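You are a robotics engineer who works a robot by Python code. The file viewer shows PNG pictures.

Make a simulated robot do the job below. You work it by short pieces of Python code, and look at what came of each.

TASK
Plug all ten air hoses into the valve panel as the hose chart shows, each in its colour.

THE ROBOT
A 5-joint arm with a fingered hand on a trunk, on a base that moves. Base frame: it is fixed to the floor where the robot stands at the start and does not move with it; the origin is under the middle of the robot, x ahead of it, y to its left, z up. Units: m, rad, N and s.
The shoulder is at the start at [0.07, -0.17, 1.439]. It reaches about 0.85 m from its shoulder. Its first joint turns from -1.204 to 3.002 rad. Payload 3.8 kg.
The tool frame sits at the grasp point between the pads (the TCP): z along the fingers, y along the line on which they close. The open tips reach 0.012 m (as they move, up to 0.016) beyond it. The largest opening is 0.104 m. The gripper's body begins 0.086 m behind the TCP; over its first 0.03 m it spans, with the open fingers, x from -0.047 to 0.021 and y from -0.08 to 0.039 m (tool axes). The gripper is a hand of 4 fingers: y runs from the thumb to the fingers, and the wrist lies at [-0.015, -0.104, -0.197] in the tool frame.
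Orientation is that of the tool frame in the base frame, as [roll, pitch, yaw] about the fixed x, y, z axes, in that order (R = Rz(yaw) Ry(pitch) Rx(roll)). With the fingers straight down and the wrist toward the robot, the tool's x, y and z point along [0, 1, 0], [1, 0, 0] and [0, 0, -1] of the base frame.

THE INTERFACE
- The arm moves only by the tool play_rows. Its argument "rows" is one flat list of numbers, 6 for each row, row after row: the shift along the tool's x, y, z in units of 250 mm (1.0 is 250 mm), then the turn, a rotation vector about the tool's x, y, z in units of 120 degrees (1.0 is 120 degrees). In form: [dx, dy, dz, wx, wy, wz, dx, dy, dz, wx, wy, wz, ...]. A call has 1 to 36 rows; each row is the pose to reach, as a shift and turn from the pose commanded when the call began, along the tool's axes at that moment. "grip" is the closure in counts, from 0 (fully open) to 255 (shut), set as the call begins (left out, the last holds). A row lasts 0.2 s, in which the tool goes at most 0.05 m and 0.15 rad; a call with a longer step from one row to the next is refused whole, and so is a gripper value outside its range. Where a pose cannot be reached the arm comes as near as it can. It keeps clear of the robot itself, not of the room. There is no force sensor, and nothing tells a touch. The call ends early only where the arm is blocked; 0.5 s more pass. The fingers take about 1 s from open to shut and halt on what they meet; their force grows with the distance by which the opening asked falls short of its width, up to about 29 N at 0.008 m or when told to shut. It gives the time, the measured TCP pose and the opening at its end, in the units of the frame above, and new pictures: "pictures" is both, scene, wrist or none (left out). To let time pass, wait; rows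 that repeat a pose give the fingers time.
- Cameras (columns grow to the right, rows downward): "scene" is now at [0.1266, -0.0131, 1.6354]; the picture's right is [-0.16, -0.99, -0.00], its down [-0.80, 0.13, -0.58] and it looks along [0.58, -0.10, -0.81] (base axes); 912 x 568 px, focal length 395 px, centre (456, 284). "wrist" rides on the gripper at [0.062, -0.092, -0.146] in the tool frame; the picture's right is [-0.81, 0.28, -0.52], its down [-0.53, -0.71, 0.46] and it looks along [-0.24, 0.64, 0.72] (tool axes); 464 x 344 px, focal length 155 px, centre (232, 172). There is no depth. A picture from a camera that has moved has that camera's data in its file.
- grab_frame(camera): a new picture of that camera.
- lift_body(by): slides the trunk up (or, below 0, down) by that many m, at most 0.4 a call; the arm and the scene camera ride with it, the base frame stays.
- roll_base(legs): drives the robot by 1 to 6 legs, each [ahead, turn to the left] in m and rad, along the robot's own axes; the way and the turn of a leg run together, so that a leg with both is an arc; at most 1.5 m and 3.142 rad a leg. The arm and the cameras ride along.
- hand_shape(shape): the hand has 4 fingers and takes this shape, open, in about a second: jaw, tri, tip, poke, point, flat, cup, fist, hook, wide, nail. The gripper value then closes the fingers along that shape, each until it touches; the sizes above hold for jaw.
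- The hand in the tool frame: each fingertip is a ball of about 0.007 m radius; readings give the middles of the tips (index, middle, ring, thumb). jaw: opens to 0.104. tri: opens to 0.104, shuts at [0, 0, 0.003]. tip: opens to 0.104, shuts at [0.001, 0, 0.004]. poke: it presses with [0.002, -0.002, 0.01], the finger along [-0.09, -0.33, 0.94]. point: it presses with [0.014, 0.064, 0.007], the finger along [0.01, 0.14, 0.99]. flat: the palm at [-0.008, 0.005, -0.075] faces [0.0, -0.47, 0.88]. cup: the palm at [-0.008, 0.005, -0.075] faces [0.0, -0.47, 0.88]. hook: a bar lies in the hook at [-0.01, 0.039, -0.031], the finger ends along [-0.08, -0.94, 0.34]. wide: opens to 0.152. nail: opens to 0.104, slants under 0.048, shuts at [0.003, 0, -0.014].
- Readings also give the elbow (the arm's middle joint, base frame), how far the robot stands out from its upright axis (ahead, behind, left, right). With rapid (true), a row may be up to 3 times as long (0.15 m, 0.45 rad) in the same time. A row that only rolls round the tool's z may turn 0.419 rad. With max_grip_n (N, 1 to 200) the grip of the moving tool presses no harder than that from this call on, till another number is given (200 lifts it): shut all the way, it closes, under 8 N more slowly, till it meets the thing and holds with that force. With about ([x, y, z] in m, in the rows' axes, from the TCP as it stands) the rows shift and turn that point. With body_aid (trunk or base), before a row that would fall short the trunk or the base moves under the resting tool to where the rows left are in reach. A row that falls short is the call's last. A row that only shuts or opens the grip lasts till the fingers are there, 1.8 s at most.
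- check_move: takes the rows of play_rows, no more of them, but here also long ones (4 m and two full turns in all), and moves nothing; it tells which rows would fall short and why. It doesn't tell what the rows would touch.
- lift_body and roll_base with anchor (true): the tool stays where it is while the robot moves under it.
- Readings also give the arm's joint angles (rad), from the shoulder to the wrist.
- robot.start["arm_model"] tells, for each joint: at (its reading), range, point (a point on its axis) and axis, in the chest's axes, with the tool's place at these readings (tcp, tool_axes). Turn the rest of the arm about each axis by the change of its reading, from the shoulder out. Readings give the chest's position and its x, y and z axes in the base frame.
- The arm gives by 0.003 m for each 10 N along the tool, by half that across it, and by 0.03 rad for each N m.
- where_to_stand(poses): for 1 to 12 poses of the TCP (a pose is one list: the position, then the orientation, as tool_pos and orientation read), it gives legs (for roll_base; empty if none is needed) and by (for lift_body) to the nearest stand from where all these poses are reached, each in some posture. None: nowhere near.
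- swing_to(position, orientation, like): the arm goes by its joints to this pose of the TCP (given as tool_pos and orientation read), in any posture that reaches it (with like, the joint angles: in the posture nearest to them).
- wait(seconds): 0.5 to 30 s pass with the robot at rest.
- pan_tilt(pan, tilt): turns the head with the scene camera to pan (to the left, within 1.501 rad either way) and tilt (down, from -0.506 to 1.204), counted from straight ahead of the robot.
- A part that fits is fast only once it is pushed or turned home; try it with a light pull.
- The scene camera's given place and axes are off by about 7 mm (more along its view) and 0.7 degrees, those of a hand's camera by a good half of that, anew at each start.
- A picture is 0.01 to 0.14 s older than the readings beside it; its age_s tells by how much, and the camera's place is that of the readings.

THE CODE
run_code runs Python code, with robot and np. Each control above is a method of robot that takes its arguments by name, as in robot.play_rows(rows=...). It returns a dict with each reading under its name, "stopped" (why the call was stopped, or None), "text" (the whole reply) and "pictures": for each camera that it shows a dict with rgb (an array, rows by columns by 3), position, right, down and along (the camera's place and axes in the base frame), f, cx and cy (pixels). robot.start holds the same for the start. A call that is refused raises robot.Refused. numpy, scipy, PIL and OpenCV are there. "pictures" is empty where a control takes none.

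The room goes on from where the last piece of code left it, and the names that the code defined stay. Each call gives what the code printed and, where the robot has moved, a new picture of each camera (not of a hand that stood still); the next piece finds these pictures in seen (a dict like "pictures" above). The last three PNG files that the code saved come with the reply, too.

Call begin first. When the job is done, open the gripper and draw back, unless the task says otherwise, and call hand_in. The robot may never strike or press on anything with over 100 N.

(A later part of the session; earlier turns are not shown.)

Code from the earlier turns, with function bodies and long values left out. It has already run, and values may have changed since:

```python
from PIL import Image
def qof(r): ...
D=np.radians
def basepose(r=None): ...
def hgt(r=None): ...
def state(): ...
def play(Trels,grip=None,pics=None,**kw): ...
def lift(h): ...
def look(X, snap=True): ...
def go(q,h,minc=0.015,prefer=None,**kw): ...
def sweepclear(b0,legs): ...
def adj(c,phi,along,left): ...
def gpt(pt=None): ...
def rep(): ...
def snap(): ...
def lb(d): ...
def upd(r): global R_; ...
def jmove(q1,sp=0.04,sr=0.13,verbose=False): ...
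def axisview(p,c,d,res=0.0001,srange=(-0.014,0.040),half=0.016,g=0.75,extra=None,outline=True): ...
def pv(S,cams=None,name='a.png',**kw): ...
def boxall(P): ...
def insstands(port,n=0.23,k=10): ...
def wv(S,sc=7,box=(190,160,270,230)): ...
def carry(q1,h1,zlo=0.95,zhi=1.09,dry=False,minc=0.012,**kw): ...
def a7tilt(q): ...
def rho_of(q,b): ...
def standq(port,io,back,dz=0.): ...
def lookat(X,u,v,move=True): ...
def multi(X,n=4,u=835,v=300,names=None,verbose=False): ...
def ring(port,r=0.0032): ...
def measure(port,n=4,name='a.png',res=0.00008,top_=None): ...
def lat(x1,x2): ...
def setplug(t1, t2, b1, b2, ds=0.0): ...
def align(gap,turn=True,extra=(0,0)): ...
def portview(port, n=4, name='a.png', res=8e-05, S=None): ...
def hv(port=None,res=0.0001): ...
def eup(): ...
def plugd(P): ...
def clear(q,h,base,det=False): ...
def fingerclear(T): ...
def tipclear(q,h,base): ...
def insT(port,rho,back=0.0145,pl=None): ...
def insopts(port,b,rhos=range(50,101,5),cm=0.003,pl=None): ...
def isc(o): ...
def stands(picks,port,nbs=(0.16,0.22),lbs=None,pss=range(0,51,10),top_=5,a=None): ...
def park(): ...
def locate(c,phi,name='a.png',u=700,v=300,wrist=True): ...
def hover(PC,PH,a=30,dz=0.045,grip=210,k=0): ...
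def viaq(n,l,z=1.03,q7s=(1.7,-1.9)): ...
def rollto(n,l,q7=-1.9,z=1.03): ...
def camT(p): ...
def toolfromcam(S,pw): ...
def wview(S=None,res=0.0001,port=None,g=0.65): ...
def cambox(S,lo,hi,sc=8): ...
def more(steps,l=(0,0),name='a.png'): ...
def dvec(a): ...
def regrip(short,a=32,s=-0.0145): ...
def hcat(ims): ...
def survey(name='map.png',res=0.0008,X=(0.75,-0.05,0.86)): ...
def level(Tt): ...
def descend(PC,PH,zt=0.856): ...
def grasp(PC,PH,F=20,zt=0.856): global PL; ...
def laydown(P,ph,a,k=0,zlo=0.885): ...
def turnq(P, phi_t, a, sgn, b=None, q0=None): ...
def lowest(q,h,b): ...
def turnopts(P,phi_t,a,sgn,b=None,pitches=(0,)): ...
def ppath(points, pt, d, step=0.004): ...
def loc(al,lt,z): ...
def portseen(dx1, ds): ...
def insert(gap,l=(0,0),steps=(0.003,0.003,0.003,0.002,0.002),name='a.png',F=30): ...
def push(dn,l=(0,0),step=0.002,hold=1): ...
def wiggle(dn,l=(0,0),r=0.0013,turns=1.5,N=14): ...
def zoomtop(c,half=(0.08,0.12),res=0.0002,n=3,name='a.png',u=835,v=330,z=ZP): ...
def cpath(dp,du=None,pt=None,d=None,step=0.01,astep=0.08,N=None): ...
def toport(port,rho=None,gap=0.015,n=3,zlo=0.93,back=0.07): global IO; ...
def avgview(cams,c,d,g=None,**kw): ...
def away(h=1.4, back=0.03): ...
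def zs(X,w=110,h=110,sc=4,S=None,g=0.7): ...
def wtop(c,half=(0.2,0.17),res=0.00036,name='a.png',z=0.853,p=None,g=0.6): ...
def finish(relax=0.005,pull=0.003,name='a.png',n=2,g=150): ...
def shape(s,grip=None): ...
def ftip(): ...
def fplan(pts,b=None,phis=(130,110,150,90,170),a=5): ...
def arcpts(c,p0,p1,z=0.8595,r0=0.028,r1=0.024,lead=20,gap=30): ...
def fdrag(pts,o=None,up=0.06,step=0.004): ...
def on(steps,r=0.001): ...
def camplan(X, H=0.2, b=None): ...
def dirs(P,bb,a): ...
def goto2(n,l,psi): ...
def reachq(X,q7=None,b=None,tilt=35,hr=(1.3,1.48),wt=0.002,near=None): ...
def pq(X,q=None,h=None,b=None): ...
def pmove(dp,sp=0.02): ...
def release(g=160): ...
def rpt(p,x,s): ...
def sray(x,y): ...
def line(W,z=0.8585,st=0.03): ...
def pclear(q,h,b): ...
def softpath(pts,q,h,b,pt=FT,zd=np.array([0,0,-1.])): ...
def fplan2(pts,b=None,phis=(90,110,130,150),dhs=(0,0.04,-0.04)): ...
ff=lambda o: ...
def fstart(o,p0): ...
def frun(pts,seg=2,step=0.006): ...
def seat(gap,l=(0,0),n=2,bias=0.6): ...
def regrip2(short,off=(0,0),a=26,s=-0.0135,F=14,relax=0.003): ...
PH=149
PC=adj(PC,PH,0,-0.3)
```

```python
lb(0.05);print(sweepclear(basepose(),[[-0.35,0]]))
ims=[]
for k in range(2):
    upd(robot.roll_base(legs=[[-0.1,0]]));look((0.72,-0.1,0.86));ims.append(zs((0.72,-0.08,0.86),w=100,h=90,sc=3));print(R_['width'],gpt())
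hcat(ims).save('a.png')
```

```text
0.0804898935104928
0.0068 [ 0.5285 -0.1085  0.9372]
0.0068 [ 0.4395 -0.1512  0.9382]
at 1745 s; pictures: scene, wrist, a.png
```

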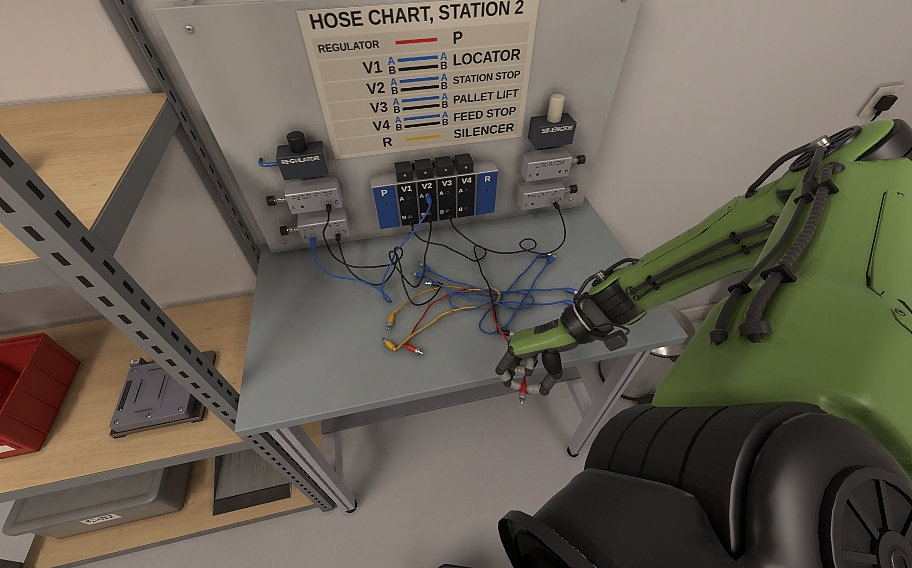

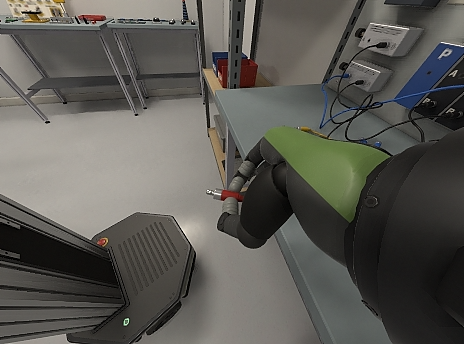

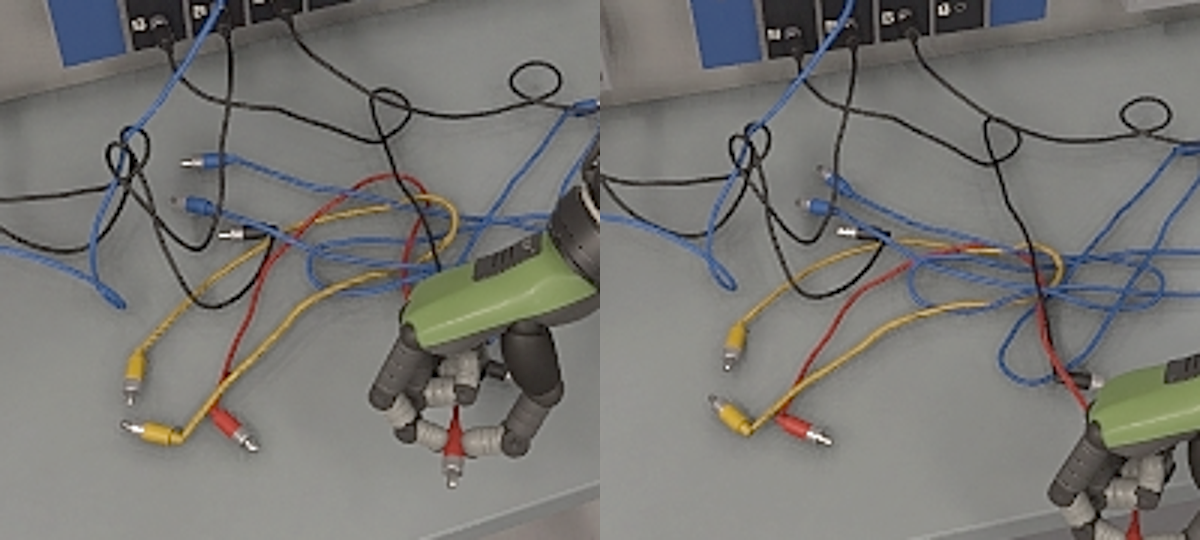

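```python
lb(0.06)
upd(robot.roll_base(legs=[[-0.07,0]]));print(R_['width'],gpt())
zoomtop((0.70,-0.1),half=(0.15,0.2),res=0.00035,n=3,u=700,v=300)
```

```text
0.0068 [ 0.3719 -0.182   0.9991]
at 1751 s; pictures: scene, wrist, a.png
```

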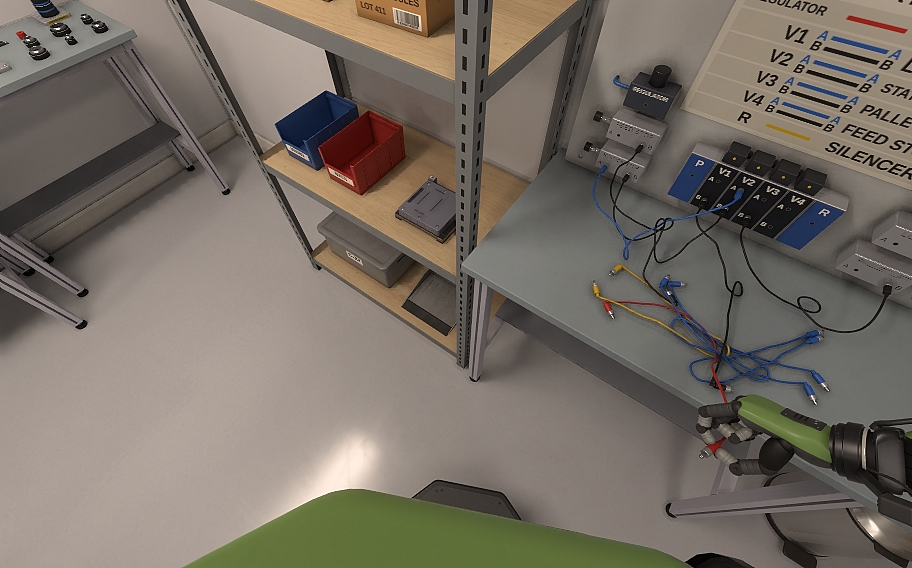

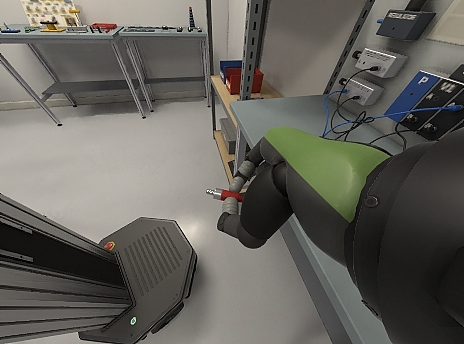

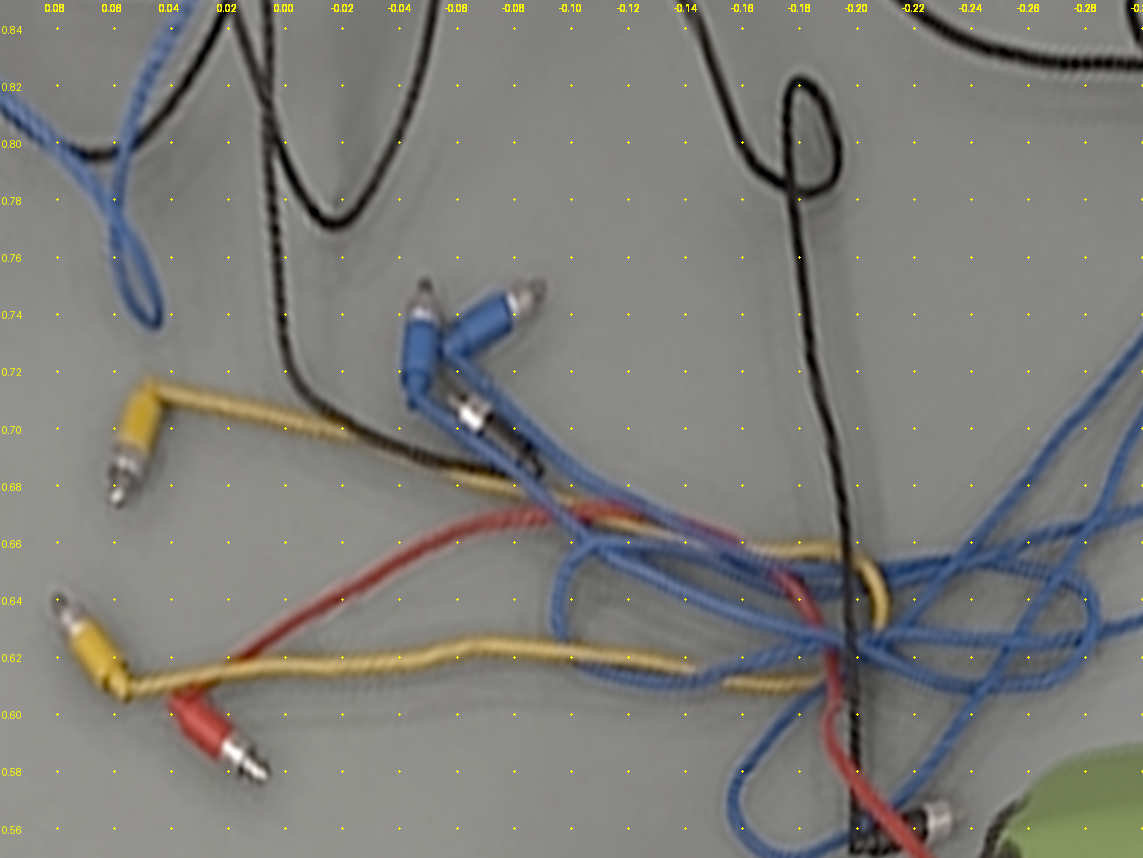

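```python
upd(robot.roll_base(legs=[[0.11,0]]));lift(1.48);upd(robot.roll_base(legs=[[0.15,0]]));state();print(gpt())
q,h=reachq((0.68,-0.15,1.2),hr=(1.40,1.48),near=qof(R_))
print(go(q,h,sp=0.03,sr=0.1));print(R_['width'],gpt())
look((0.68,-0.12,0.95));Image.fromarray(zs((0.68,-0.12,0.95),w=170,h=150,sc=3)).save('a.png')
```

```text
t=1756 base n 0.216 l 0.103 psi 25.2 h 1.479 q [-1.059  1.717  1.799  0.515  1.501] tcp [ 0.6102 -0.066   1.0654] w 0.0067 out [0.362, 0.272, 0.309, 0.569]
[ 0.613  -0.069   1.0793]
reach [-0.92  1.78  1.28  1.39  1.5 ] h 1.48 [ 0.684 -0.148  1.201] tilt 40
True
0.006 [ 0.6824 -0.1505  1.1997]
at 1760 s; pictures: scene, wrist, a.png
```

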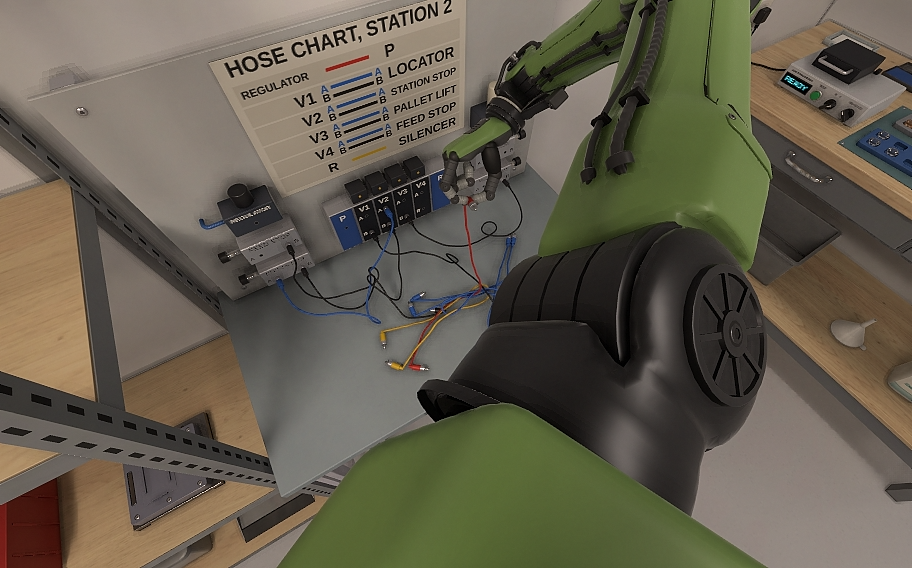

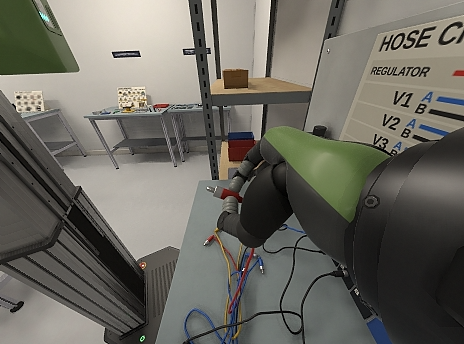

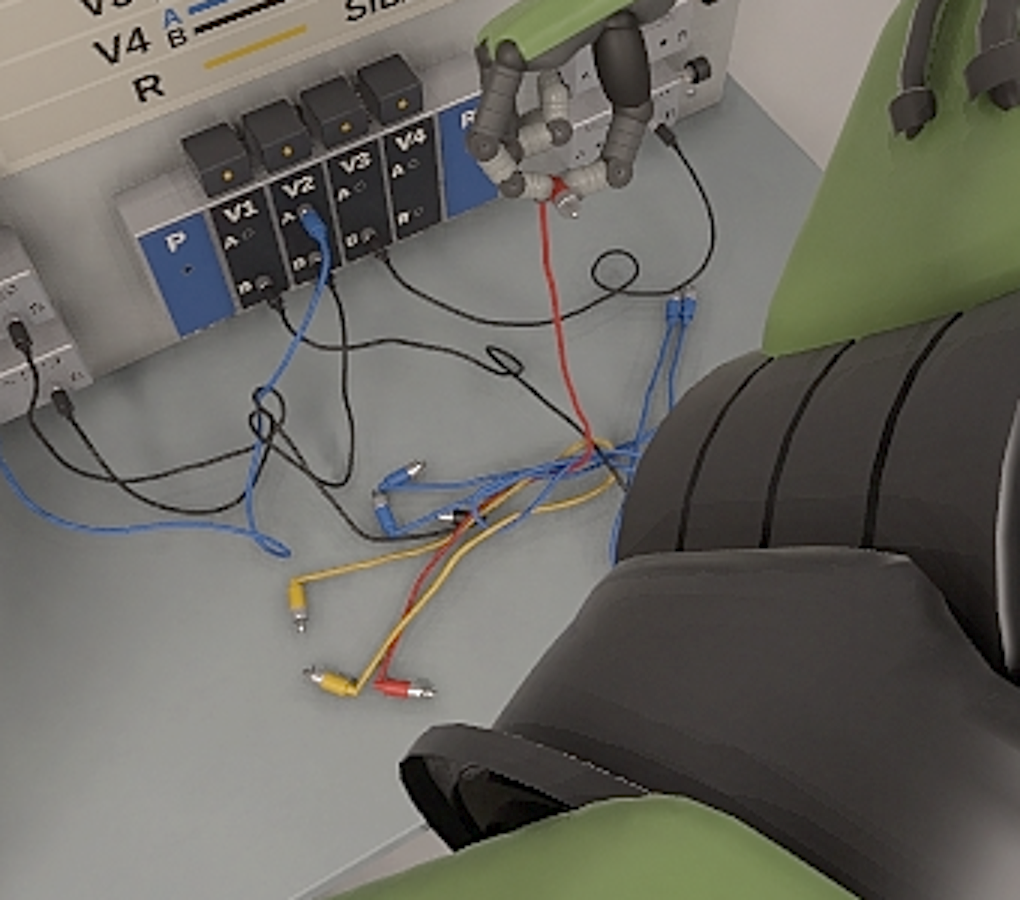

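```python
ims=[]
for z in (1.29,1.38):
    q,h=reachq((0.68,-0.12,z),hr=(1.45,1.48),near=qof(R_),tilt=60)
    print(go(q,h,sp=0.025,sr=0.08));print(R_['width'],gpt())
    ims.append(zs((0.68,-0.10,0.93),w=110,h=130,sc=3))
hcat(ims).save('a.png')
```

```text
reach [-0.64  1.72  1.34  1.63  1.5 ] h 1.48 [ 0.68  -0.119  1.291] tilt 47
True
0.006 [ 0.68   -0.1192  1.2938]
reach [-0.32  1.64  1.34  1.83  1.5 ] h 1.48 [ 0.678 -0.119  1.381] tilt 51
True
0.0059 [ 0.6803 -0.1216  1.3803]
at 1764 s; pictures: scene, wrist, a.png
```

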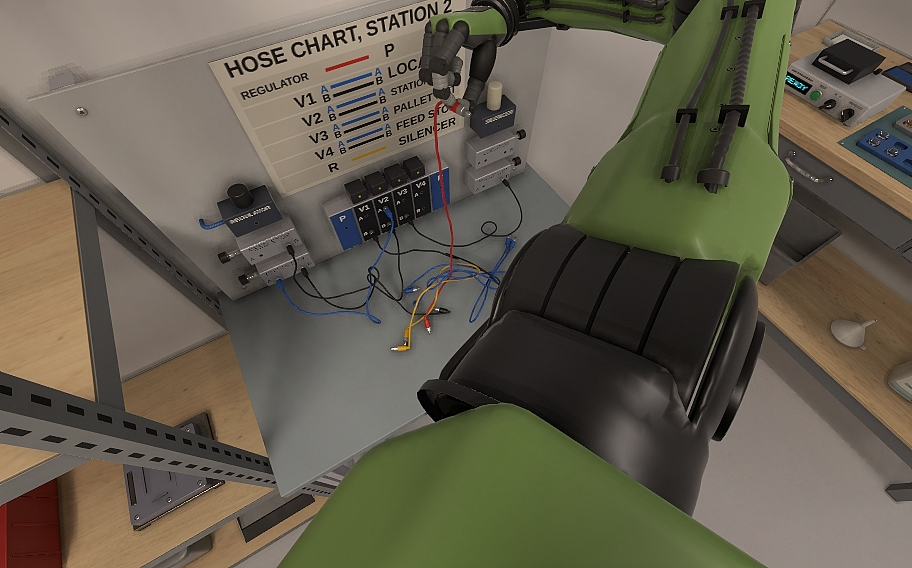

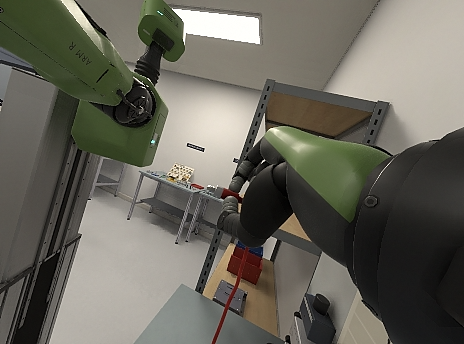

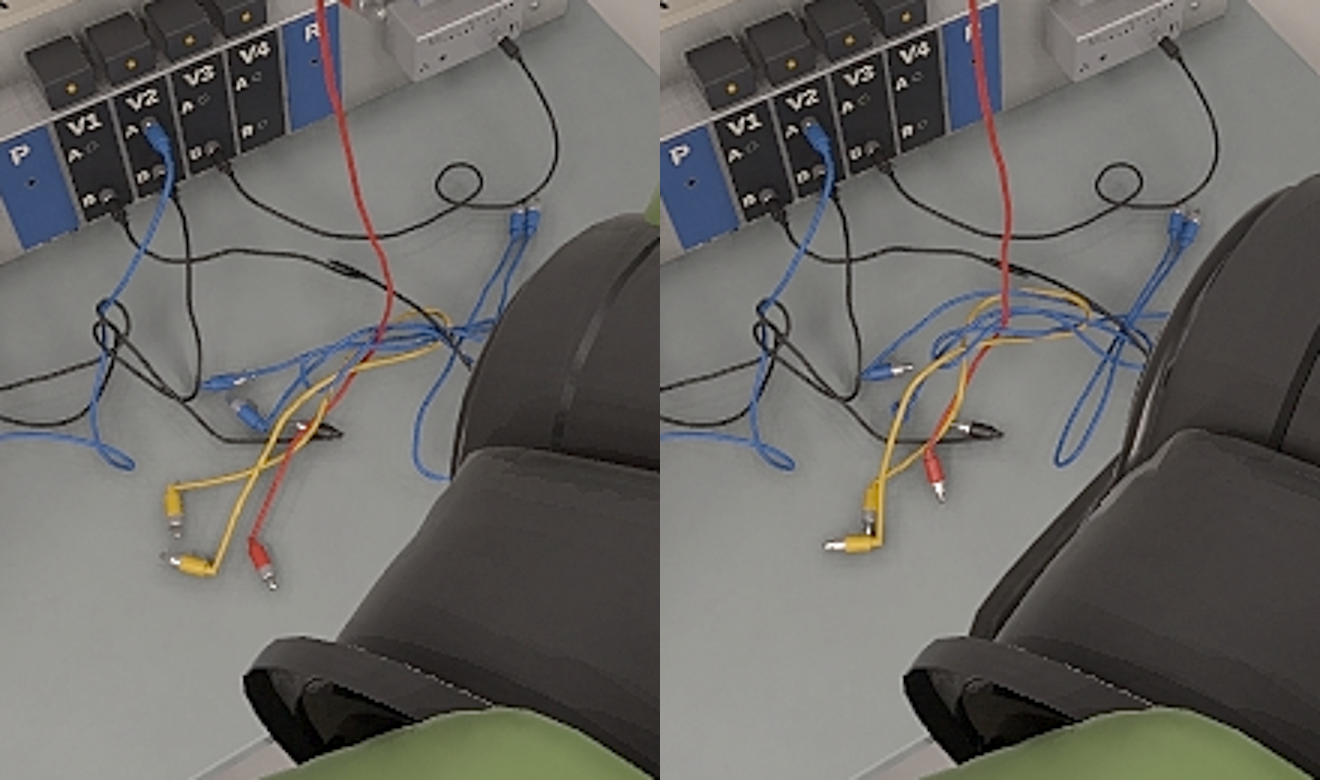

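```python
ims=[]
for z in (1.46,1.54):
    q,h=reachq((0.69,-0.12,z),hr=(1.45,1.48),near=qof(R_),tilt=75)
    print(go(q,h,sp=0.025,sr=0.08));print(R_['width'],gpt())
    ims.append(zs((0.68,-0.10,0.93),w=110,h=130,sc=3))
hcat(ims).save('a.png')
```

```text
reach [-0.12  1.87  1.31  1.9   1.5 ] h 1.45 [ 0.69  -0.12   1.462] tilt 36
NOTE: ["out of reach, approached as far as the arm can: row 4 (row 4: the arm can't take that pose from this posture; short by 0.012 m and 0.035 rad)"]
jmove off: at [-0.182  1.805  1.314  1.883  1.496] wanted [-0.1153  1.8731  1.308   1.9026  1.504 ] dh 0.000
True
0.0059 [ 0.6889 -0.1177  1.4626]
reach [-0.02  1.97  1.29  1.91  1.51] h 1.48 [ 0.689 -0.121  1.539] tilt 30
True
0.0065 [ 0.6881 -0.1211  1.5413]
at 1775 s; pictures: scene, wrist, a.png
```

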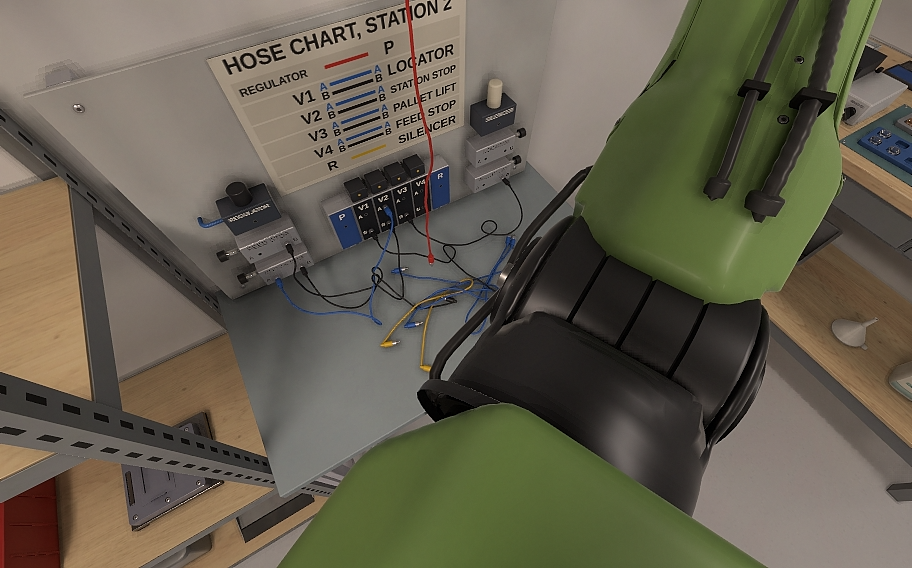

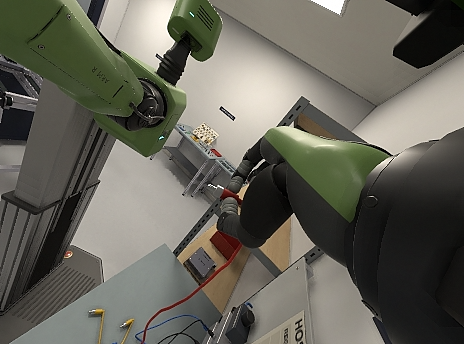

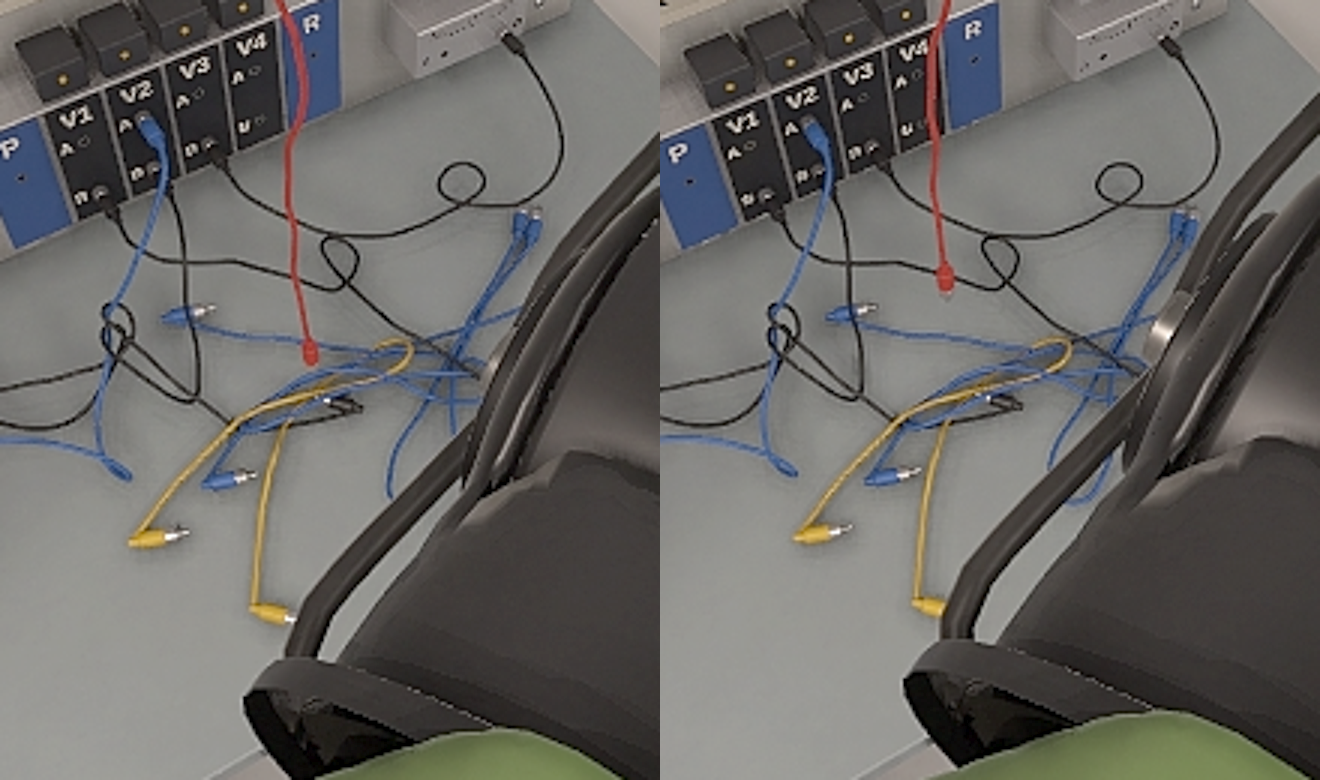

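```python
state()
for X in [(0.6,0.2,1.5),(0.62,0.2,1.4),(0.68,0.17,1.25),(0.72,0.12,1.1)]:
    q,h=reachq(X,hr=(1.35,1.48),near=qof(R_),tilt=60)
```

```text
t=1774 base n 0.213 l 0.100 psi 25.2 h 1.475 q [-0.007  1.972  1.285  1.915  1.52 ] tcp [ 0.6874 -0.1122  1.5298] w 0.0065 out [0.404, 0.272, 0.309, 0.635]
reach [0.23 1.59 2.42 0.32 1.52] h 1.45 [0.6   0.153 1.495] tilt 59
reach [-0.2   1.34  2.43  0.19  1.52] h 1.48 [0.614 0.157 1.399] tilt 60
reach [-0.2   1.28  2.38  0.    1.52] h 1.35 [0.673 0.146 1.252] tilt 58
reach [-0.64  2.48  2.24 -0.12  1.52] h 1.35 [0.712 0.079 1.115] tilt 16
at 1775 s; pictures: none, as the robot has not moved
```

```python
for ps_ in (30,35,40):
    b=(0.213,0.10,D(ps_));I=insopts('P',b,range(65,86,5))
    print(ps_,[(o['rho'],round(o['vis'],1),round(o['m'],2),round(float(o['s']),3),round(o['fc'],4),round(float(o['h']),2)) for o in I], sweepclear(basepose(),[[0,D(ps_-25)]]))
b=(0.213,0.10,D(38))
for X in [(0.6,0.22,1.5),(0.6,0.22,1.42),(0.66,0.19,1.3),(0.72,0.14,1.1)]:
    q,h=reachq(X,b=b,hr=(1.35,1.48),near=qof(R_),tilt=60)
```

```text
30 [(65, -5.5, 0.23, 0.102, 0.0025, 1.27), (70, -0.9, 0.31, 0.101, 0.0016, 1.25), (75, 4.0, 0.38, 0.099, 0.0023, 1.23), (80, 9.1, 0.45, 0.096, 0.0022, 1.21), (85, 13.0, 0.51, 0.094, -0.0024, 1.19)] 0.19599072775923382
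35 [(65, -3.5, 0.18, 0.105, 0.0025, 1.32), (70, 1.1, 0.25, 0.104, 0.0016, 1.3), (75, 6.1, 0.32, 0.103, 0.0023, 1.28), (80, 10.6, 0.38, 0.103, 0.0022, 1.27), (85, 10.9, 0.44, 0.103, -0.0024, 1.26)] 0.18169967915623758
40 [(65, -0.6, 0.15, 0.105, 0.0025, 1.35), (70, 4.5, 0.22, 0.105, 0.0016, 1.34), (75, 8.4, 0.28, 0.105, 0.0023, 1.33), (80, 8.6, 0.34, 0.105, 0.0022, 1.32), (85, 8.8, 0.39, 0.106, -0.0024, 1.31)] 0.1629802823732
reach [0.32 2.04 2.37 0.38 1.52] h 1.45 [0.6   0.221 1.501] tilt 44
reach [0.13 2.17 2.4  0.35 1.52] h 1.43 [0.6   0.22  1.421] tilt 31
reach [-0.34  1.97  2.1   0.59  1.52] h 1.44 [0.661 0.19  1.303] tilt 25
reach [-0.59  1.26  2.25 -0.48  1.52] h 1.42 [0.721 0.139 1.1  ] tilt 28
at 1775 s; pictures: none, as the robot has not moved
```

```python
b=basepose();goto2(b[0],b[1],38)
q,h=reachq((0.6,0.22,1.5),hr=(1.44,1.48),near=qof(R_),tilt=60)
print(go(q,h,sp=0.025,sr=0.08));print(R_['width'],gpt())
upd(robot.wait(seconds=2))
look((0.65,0.15,0.95));Image.fromarray(zs((0.62,0.18,0.92),w=150,h=150,sc=3)).save('a.png')
```

```text
t=1776 base n 0.213 l 0.101 psi 37.7 h 1.475 q [-0.003  1.969  1.286  1.913  1.518] tcp [ 0.7233 -0.0041  1.5282] w 0.0062 out [0.403, 0.272, 0.309, 0.635]
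reach [0.33 2.   2.37 0.38 1.52] h 1.44 [0.601 0.22  1.5  ] tilt 46
True
0.0055 [0.5997 0.2189 1.5033]
at 1785 s; pictures: scene, wrist, a.png
```

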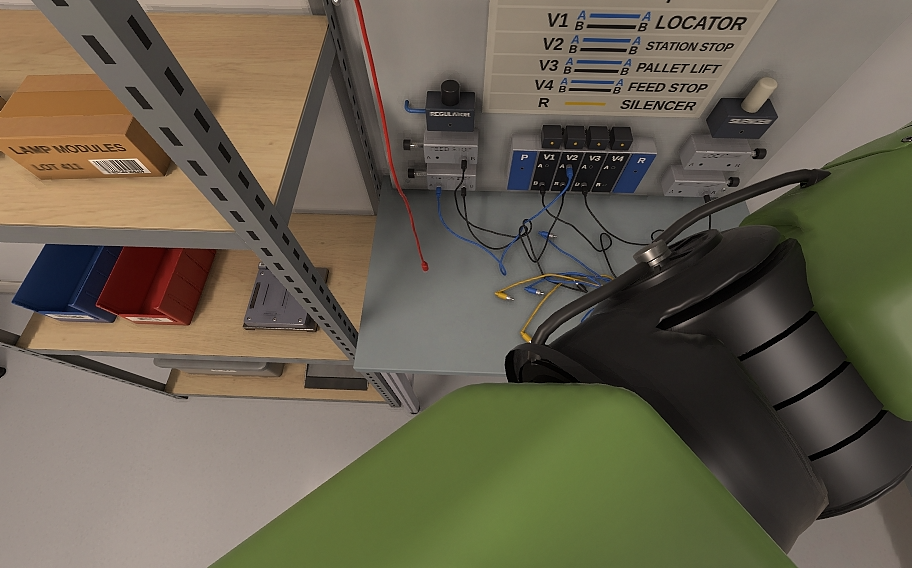

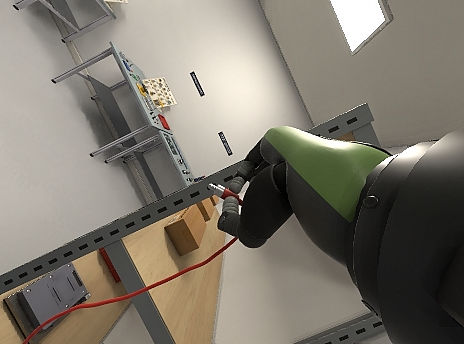

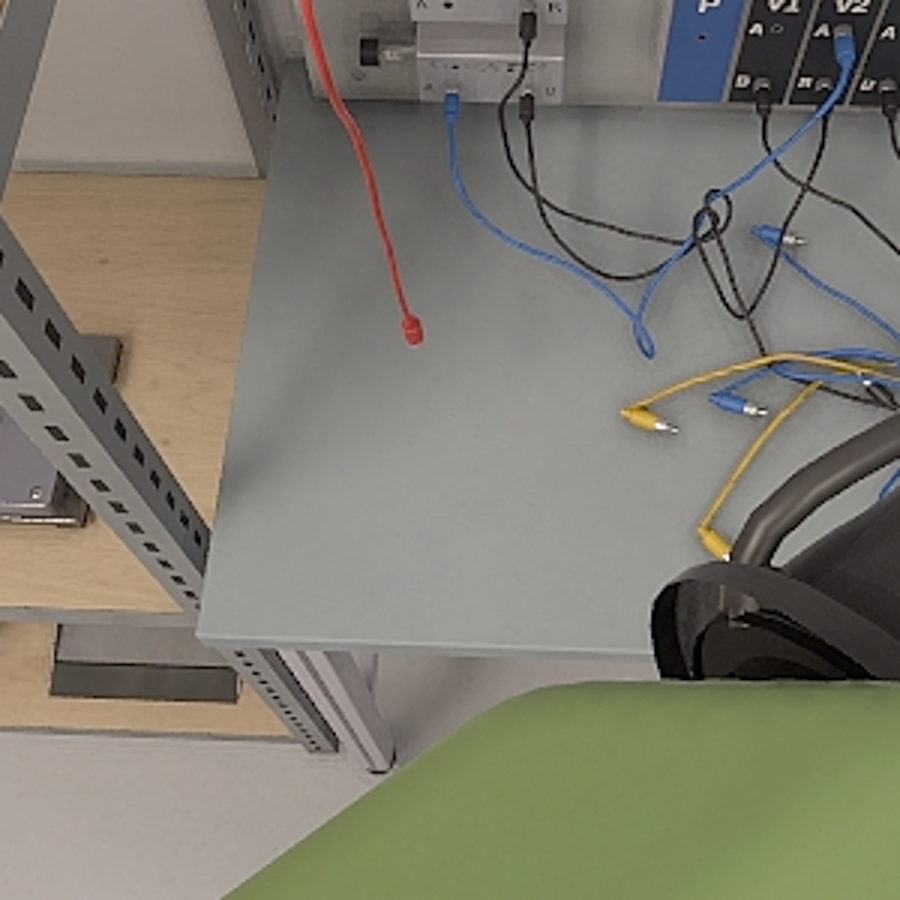

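```python
lb(-0.08);ims=[zs((0.62,0.18,0.92),w=100,h=110,sc=3)]
for X in [(0.68,0.18,1.36),(0.75,0.14,1.22)]:
    q,h=reachq(X,hr=(hgt()-0.003,hgt()+0.003),near=qof(R_),tilt=50)
    print(go(q,hgt(),sp=0.025,sr=0.08));print(R_['width'],gpt());ims.append(zs((0.65,0.18,0.9),w=100,h=110,sc=3))
hcat(ims).save('a.png')
```

```text
reach [-0.05  2.45  1.99  0.85  1.53] h 1.36 [0.68  0.181 1.359] tilt 12
True
0.006 [0.6784 0.1813 1.3608]
reach [-0.33  1.74  1.76  0.86  1.53] h 1.36 [0.751 0.139 1.22 ] tilt 36
True
0.006 [0.7504 0.1381 1.2228]
at 1795 s; pictures: scene, wrist, a.png
```

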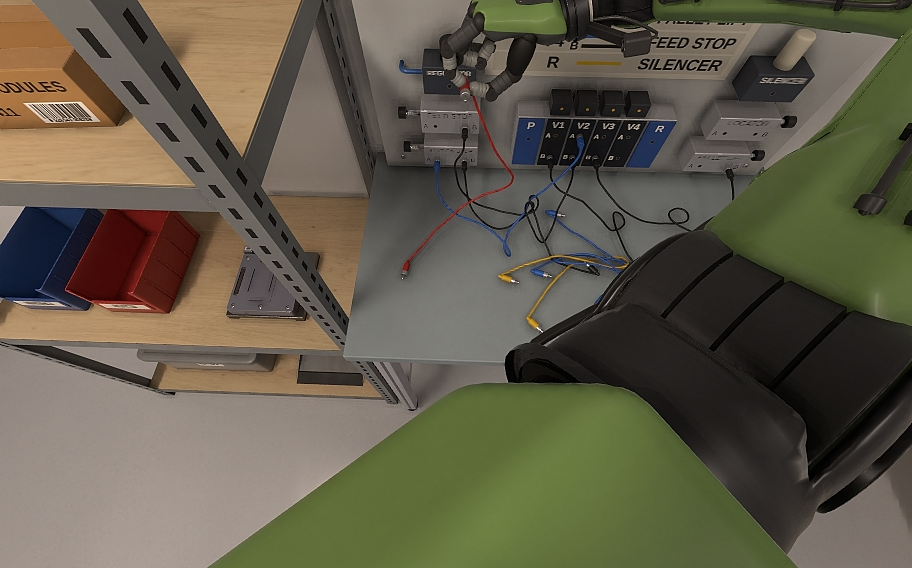

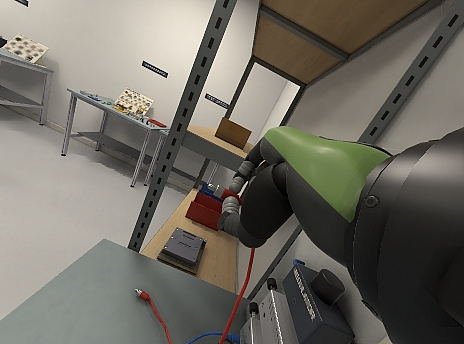

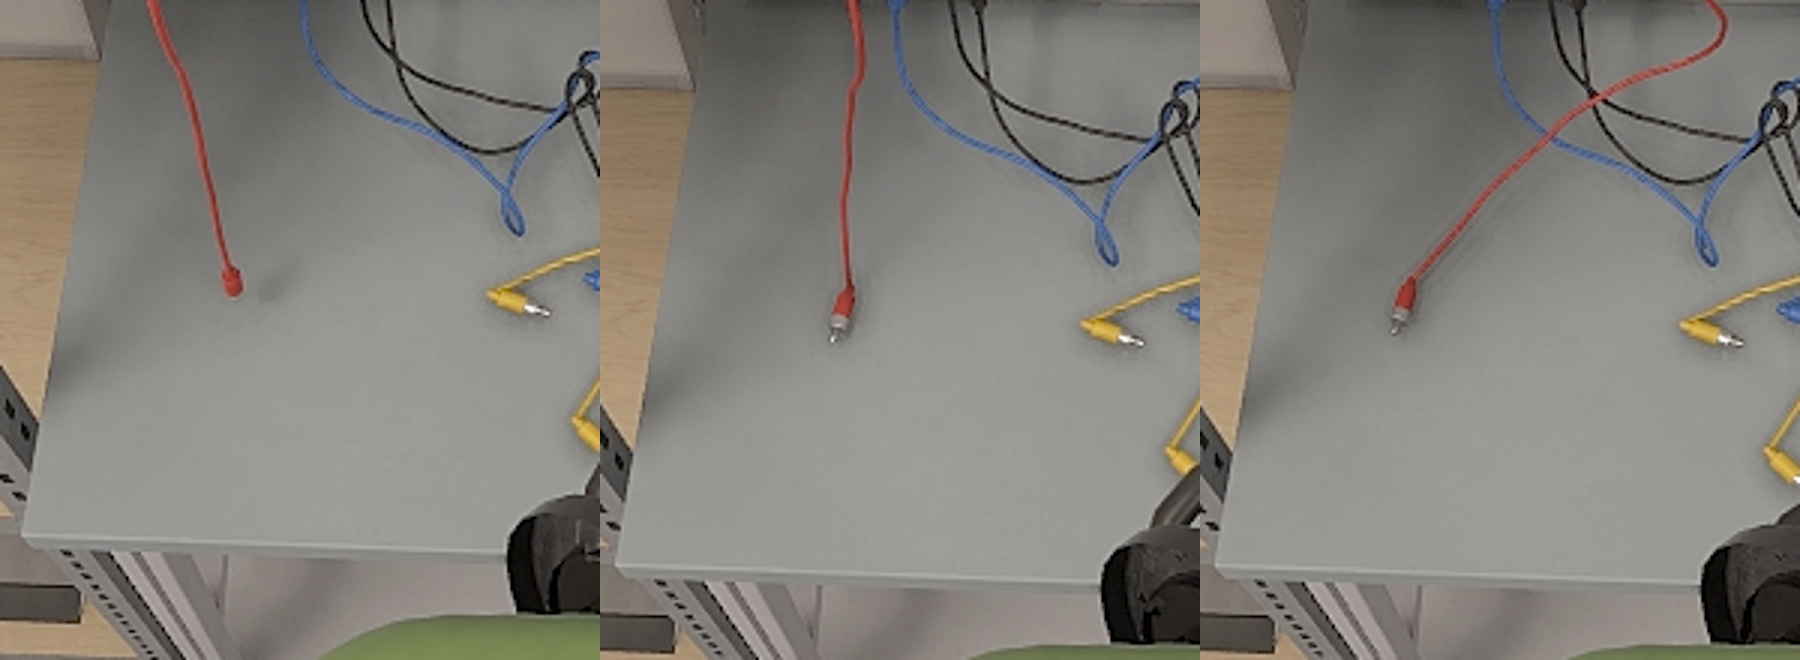

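```python
q,h=viaq(0.72,0.04,1.1,(qof(R_)[4],-1.9));q[4]=qof(R_)[4]
print(carry(q,h,zlo=1.05,zhi=1.3,sp=0.03,sr=0.11));q[4]=-1.9;print(jmove(q,sp=0.03,sr=0.13));rep()
Image.fromarray(np.hstack([wv(snap(),5)])).save('b.png')
Image.fromarray(zs(gpt(),w=90,h=90,sc=4)).save('a.png')
```

```text
via [-1.05  1.9   2.1  -0.3   0.  ] h 1.47 [0.7143 0.0498 1.0686] tilt 28
True
True
G [0.7296 0.0796 1.0856] phi 14.4 pitch -6.6 ytilt -63.7 h 1.469 w 0.0049 tips [ 0.0041  0.0077 -0.0136  0.003  -0.0125 -0.0155] tipz [1.0775 1.0963]
at 1810 s; pictures: scene, wrist, b.png, a.png
```

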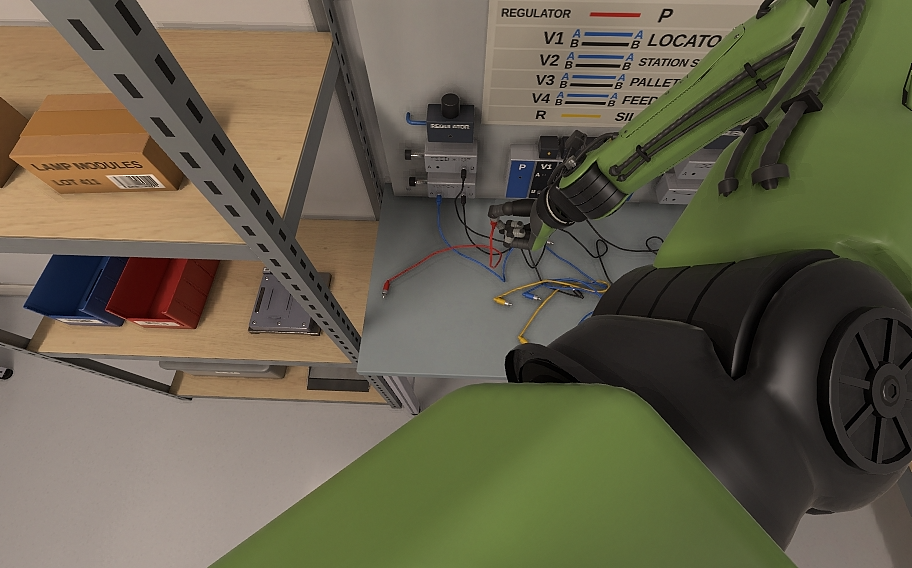

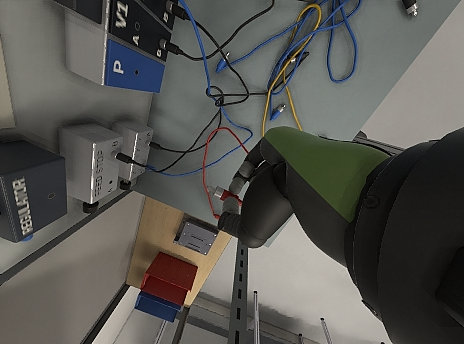

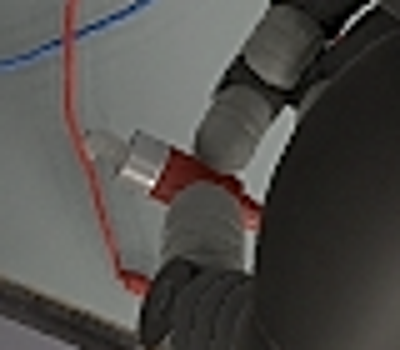

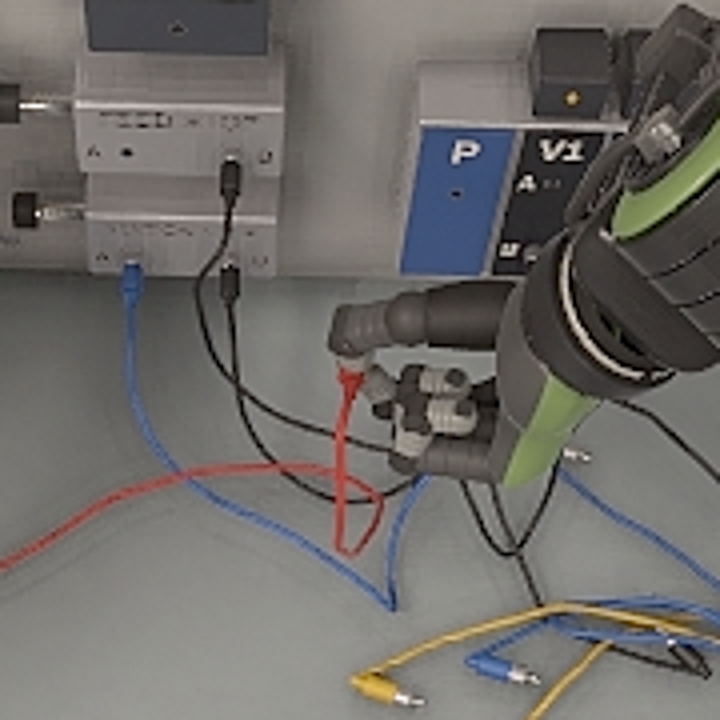

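```python
im=toport('P',76,gap=0.02)
```

```text
rho=75 q=[-0.86  1.8   1.56  0.26 -1.79] h=1.308 c=0.008 fc=0.002 vis=7.959 m=0.295 s=0.105
rho 90
tip gap 19.3 mm; port at x1 -0.7 x2 1.1; dir [ 1.     -0.0011 -0.0049] e [-0.5132 -0.8583] [-0.9522  0.3056] reg shift [-0.5  0.7 -0.8] w 0.0042
at 1820 s; pictures: scene, wrist, a.png
```

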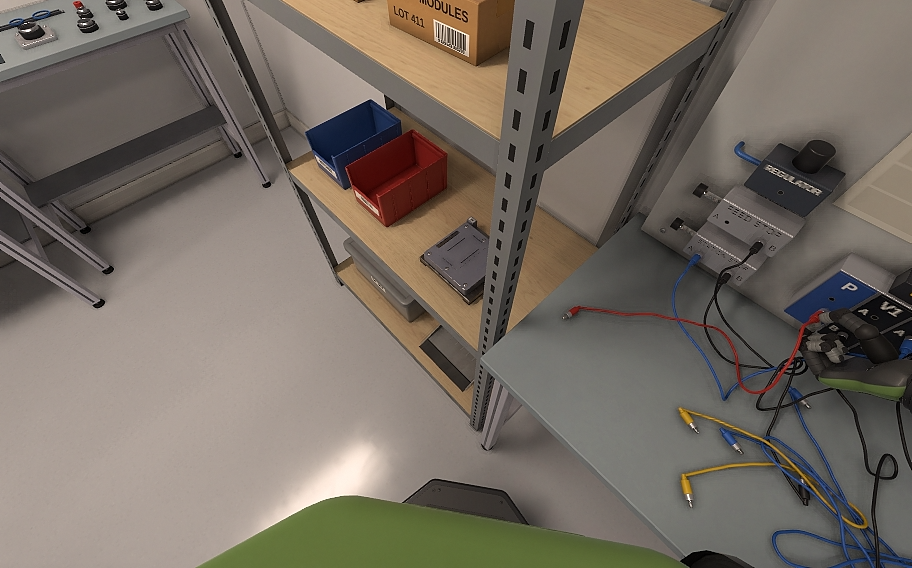

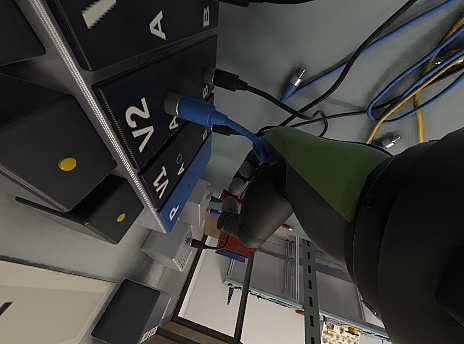

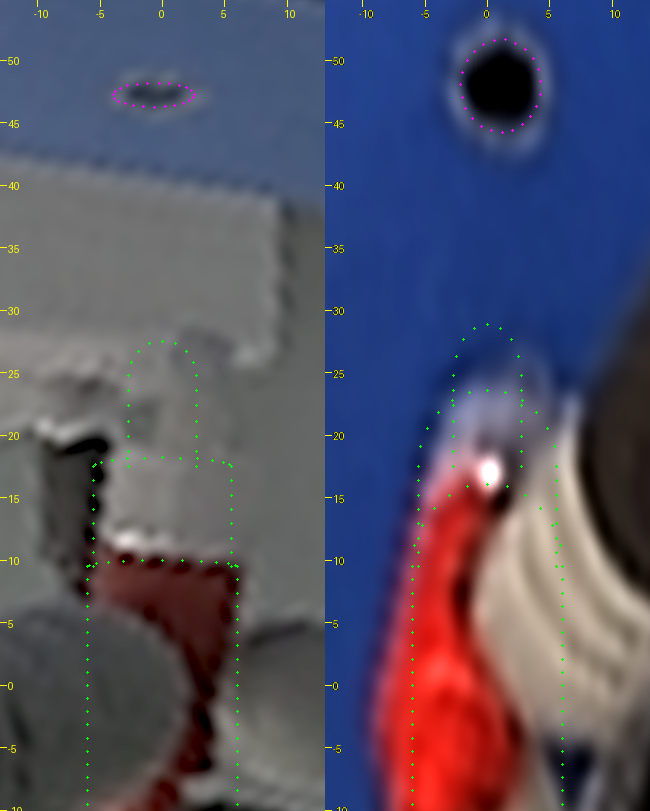

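```python
play([np.eye(4)],grip=255,max_grip_n=13)
setplug(3.2,1.8,0,-2,0.5);align(0.006);print('rho',rho_of(qof(R_),basepose()),clear(qof(R_),hgt(),basepose(),True));im=measure('P',3)
```

```text
plug in hand [ 0.0035 -0.0017 -0.0081] a 11.7 b 3.1
move [12.8  1.8  3.3]
rho 76.3730801149638 (0.0057, 'plug', 6)
tip gap 5.9 mm; port at x1 0.0 x2 -0.2; dir [ 0.9999 -0.0077  0.0081] e [-0.7093 -0.7049] [-0.955   0.2963] reg shift [-0.2  0.8 -1. ] w 0.003
at 1826 s; pictures: scene, wrist, a.png
```

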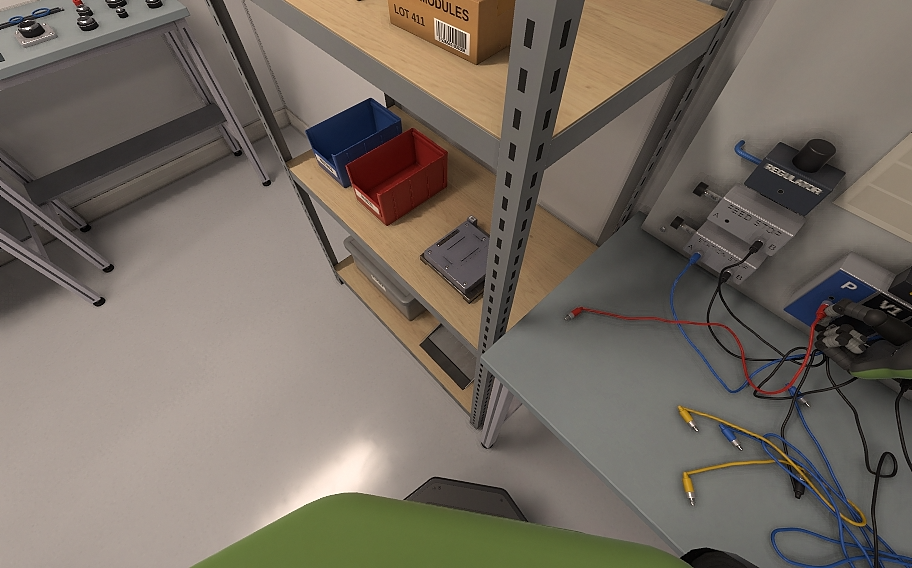

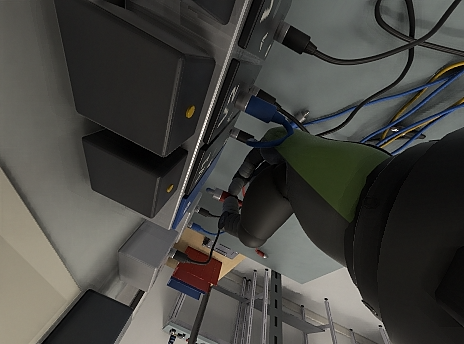

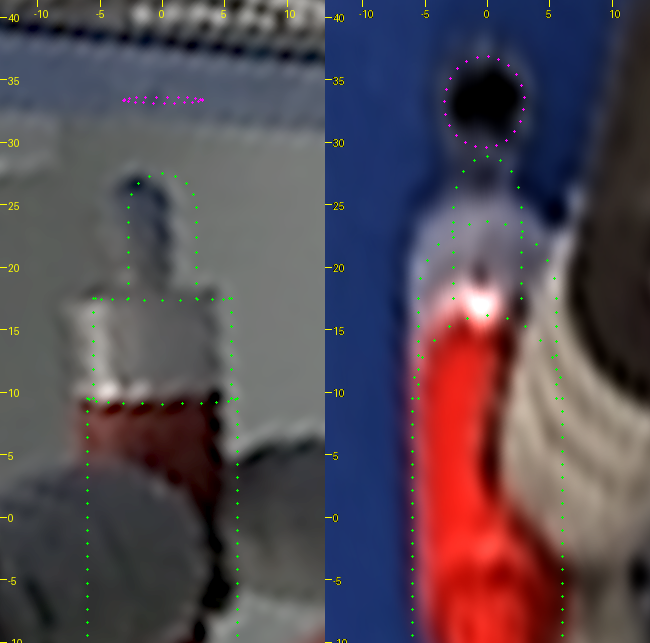

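```python
setplug(-1.4,-0.3,-1.1,-0.2,0);align(0.001);push(0.0015);wiggle(0.0035,(0,0),r=0.0006,turns=1.0,N=8)
im=portview('P',2,'a.png');print(R_['width'])
```

```text
plug in hand [ 0.0035 -0.0027 -0.0078] a 12.1 b 2.3
move [ 4.9 -0.6 -1.4]
push 1.5 -> tip [-0.7 -0.5 -1.6] w 0.0016
wiggle 3.5 -> tip [ 3.2 -0.6 -1.1] w 0.0
0.0
at 1831 s; pictures: scene, wrist, a.png
```

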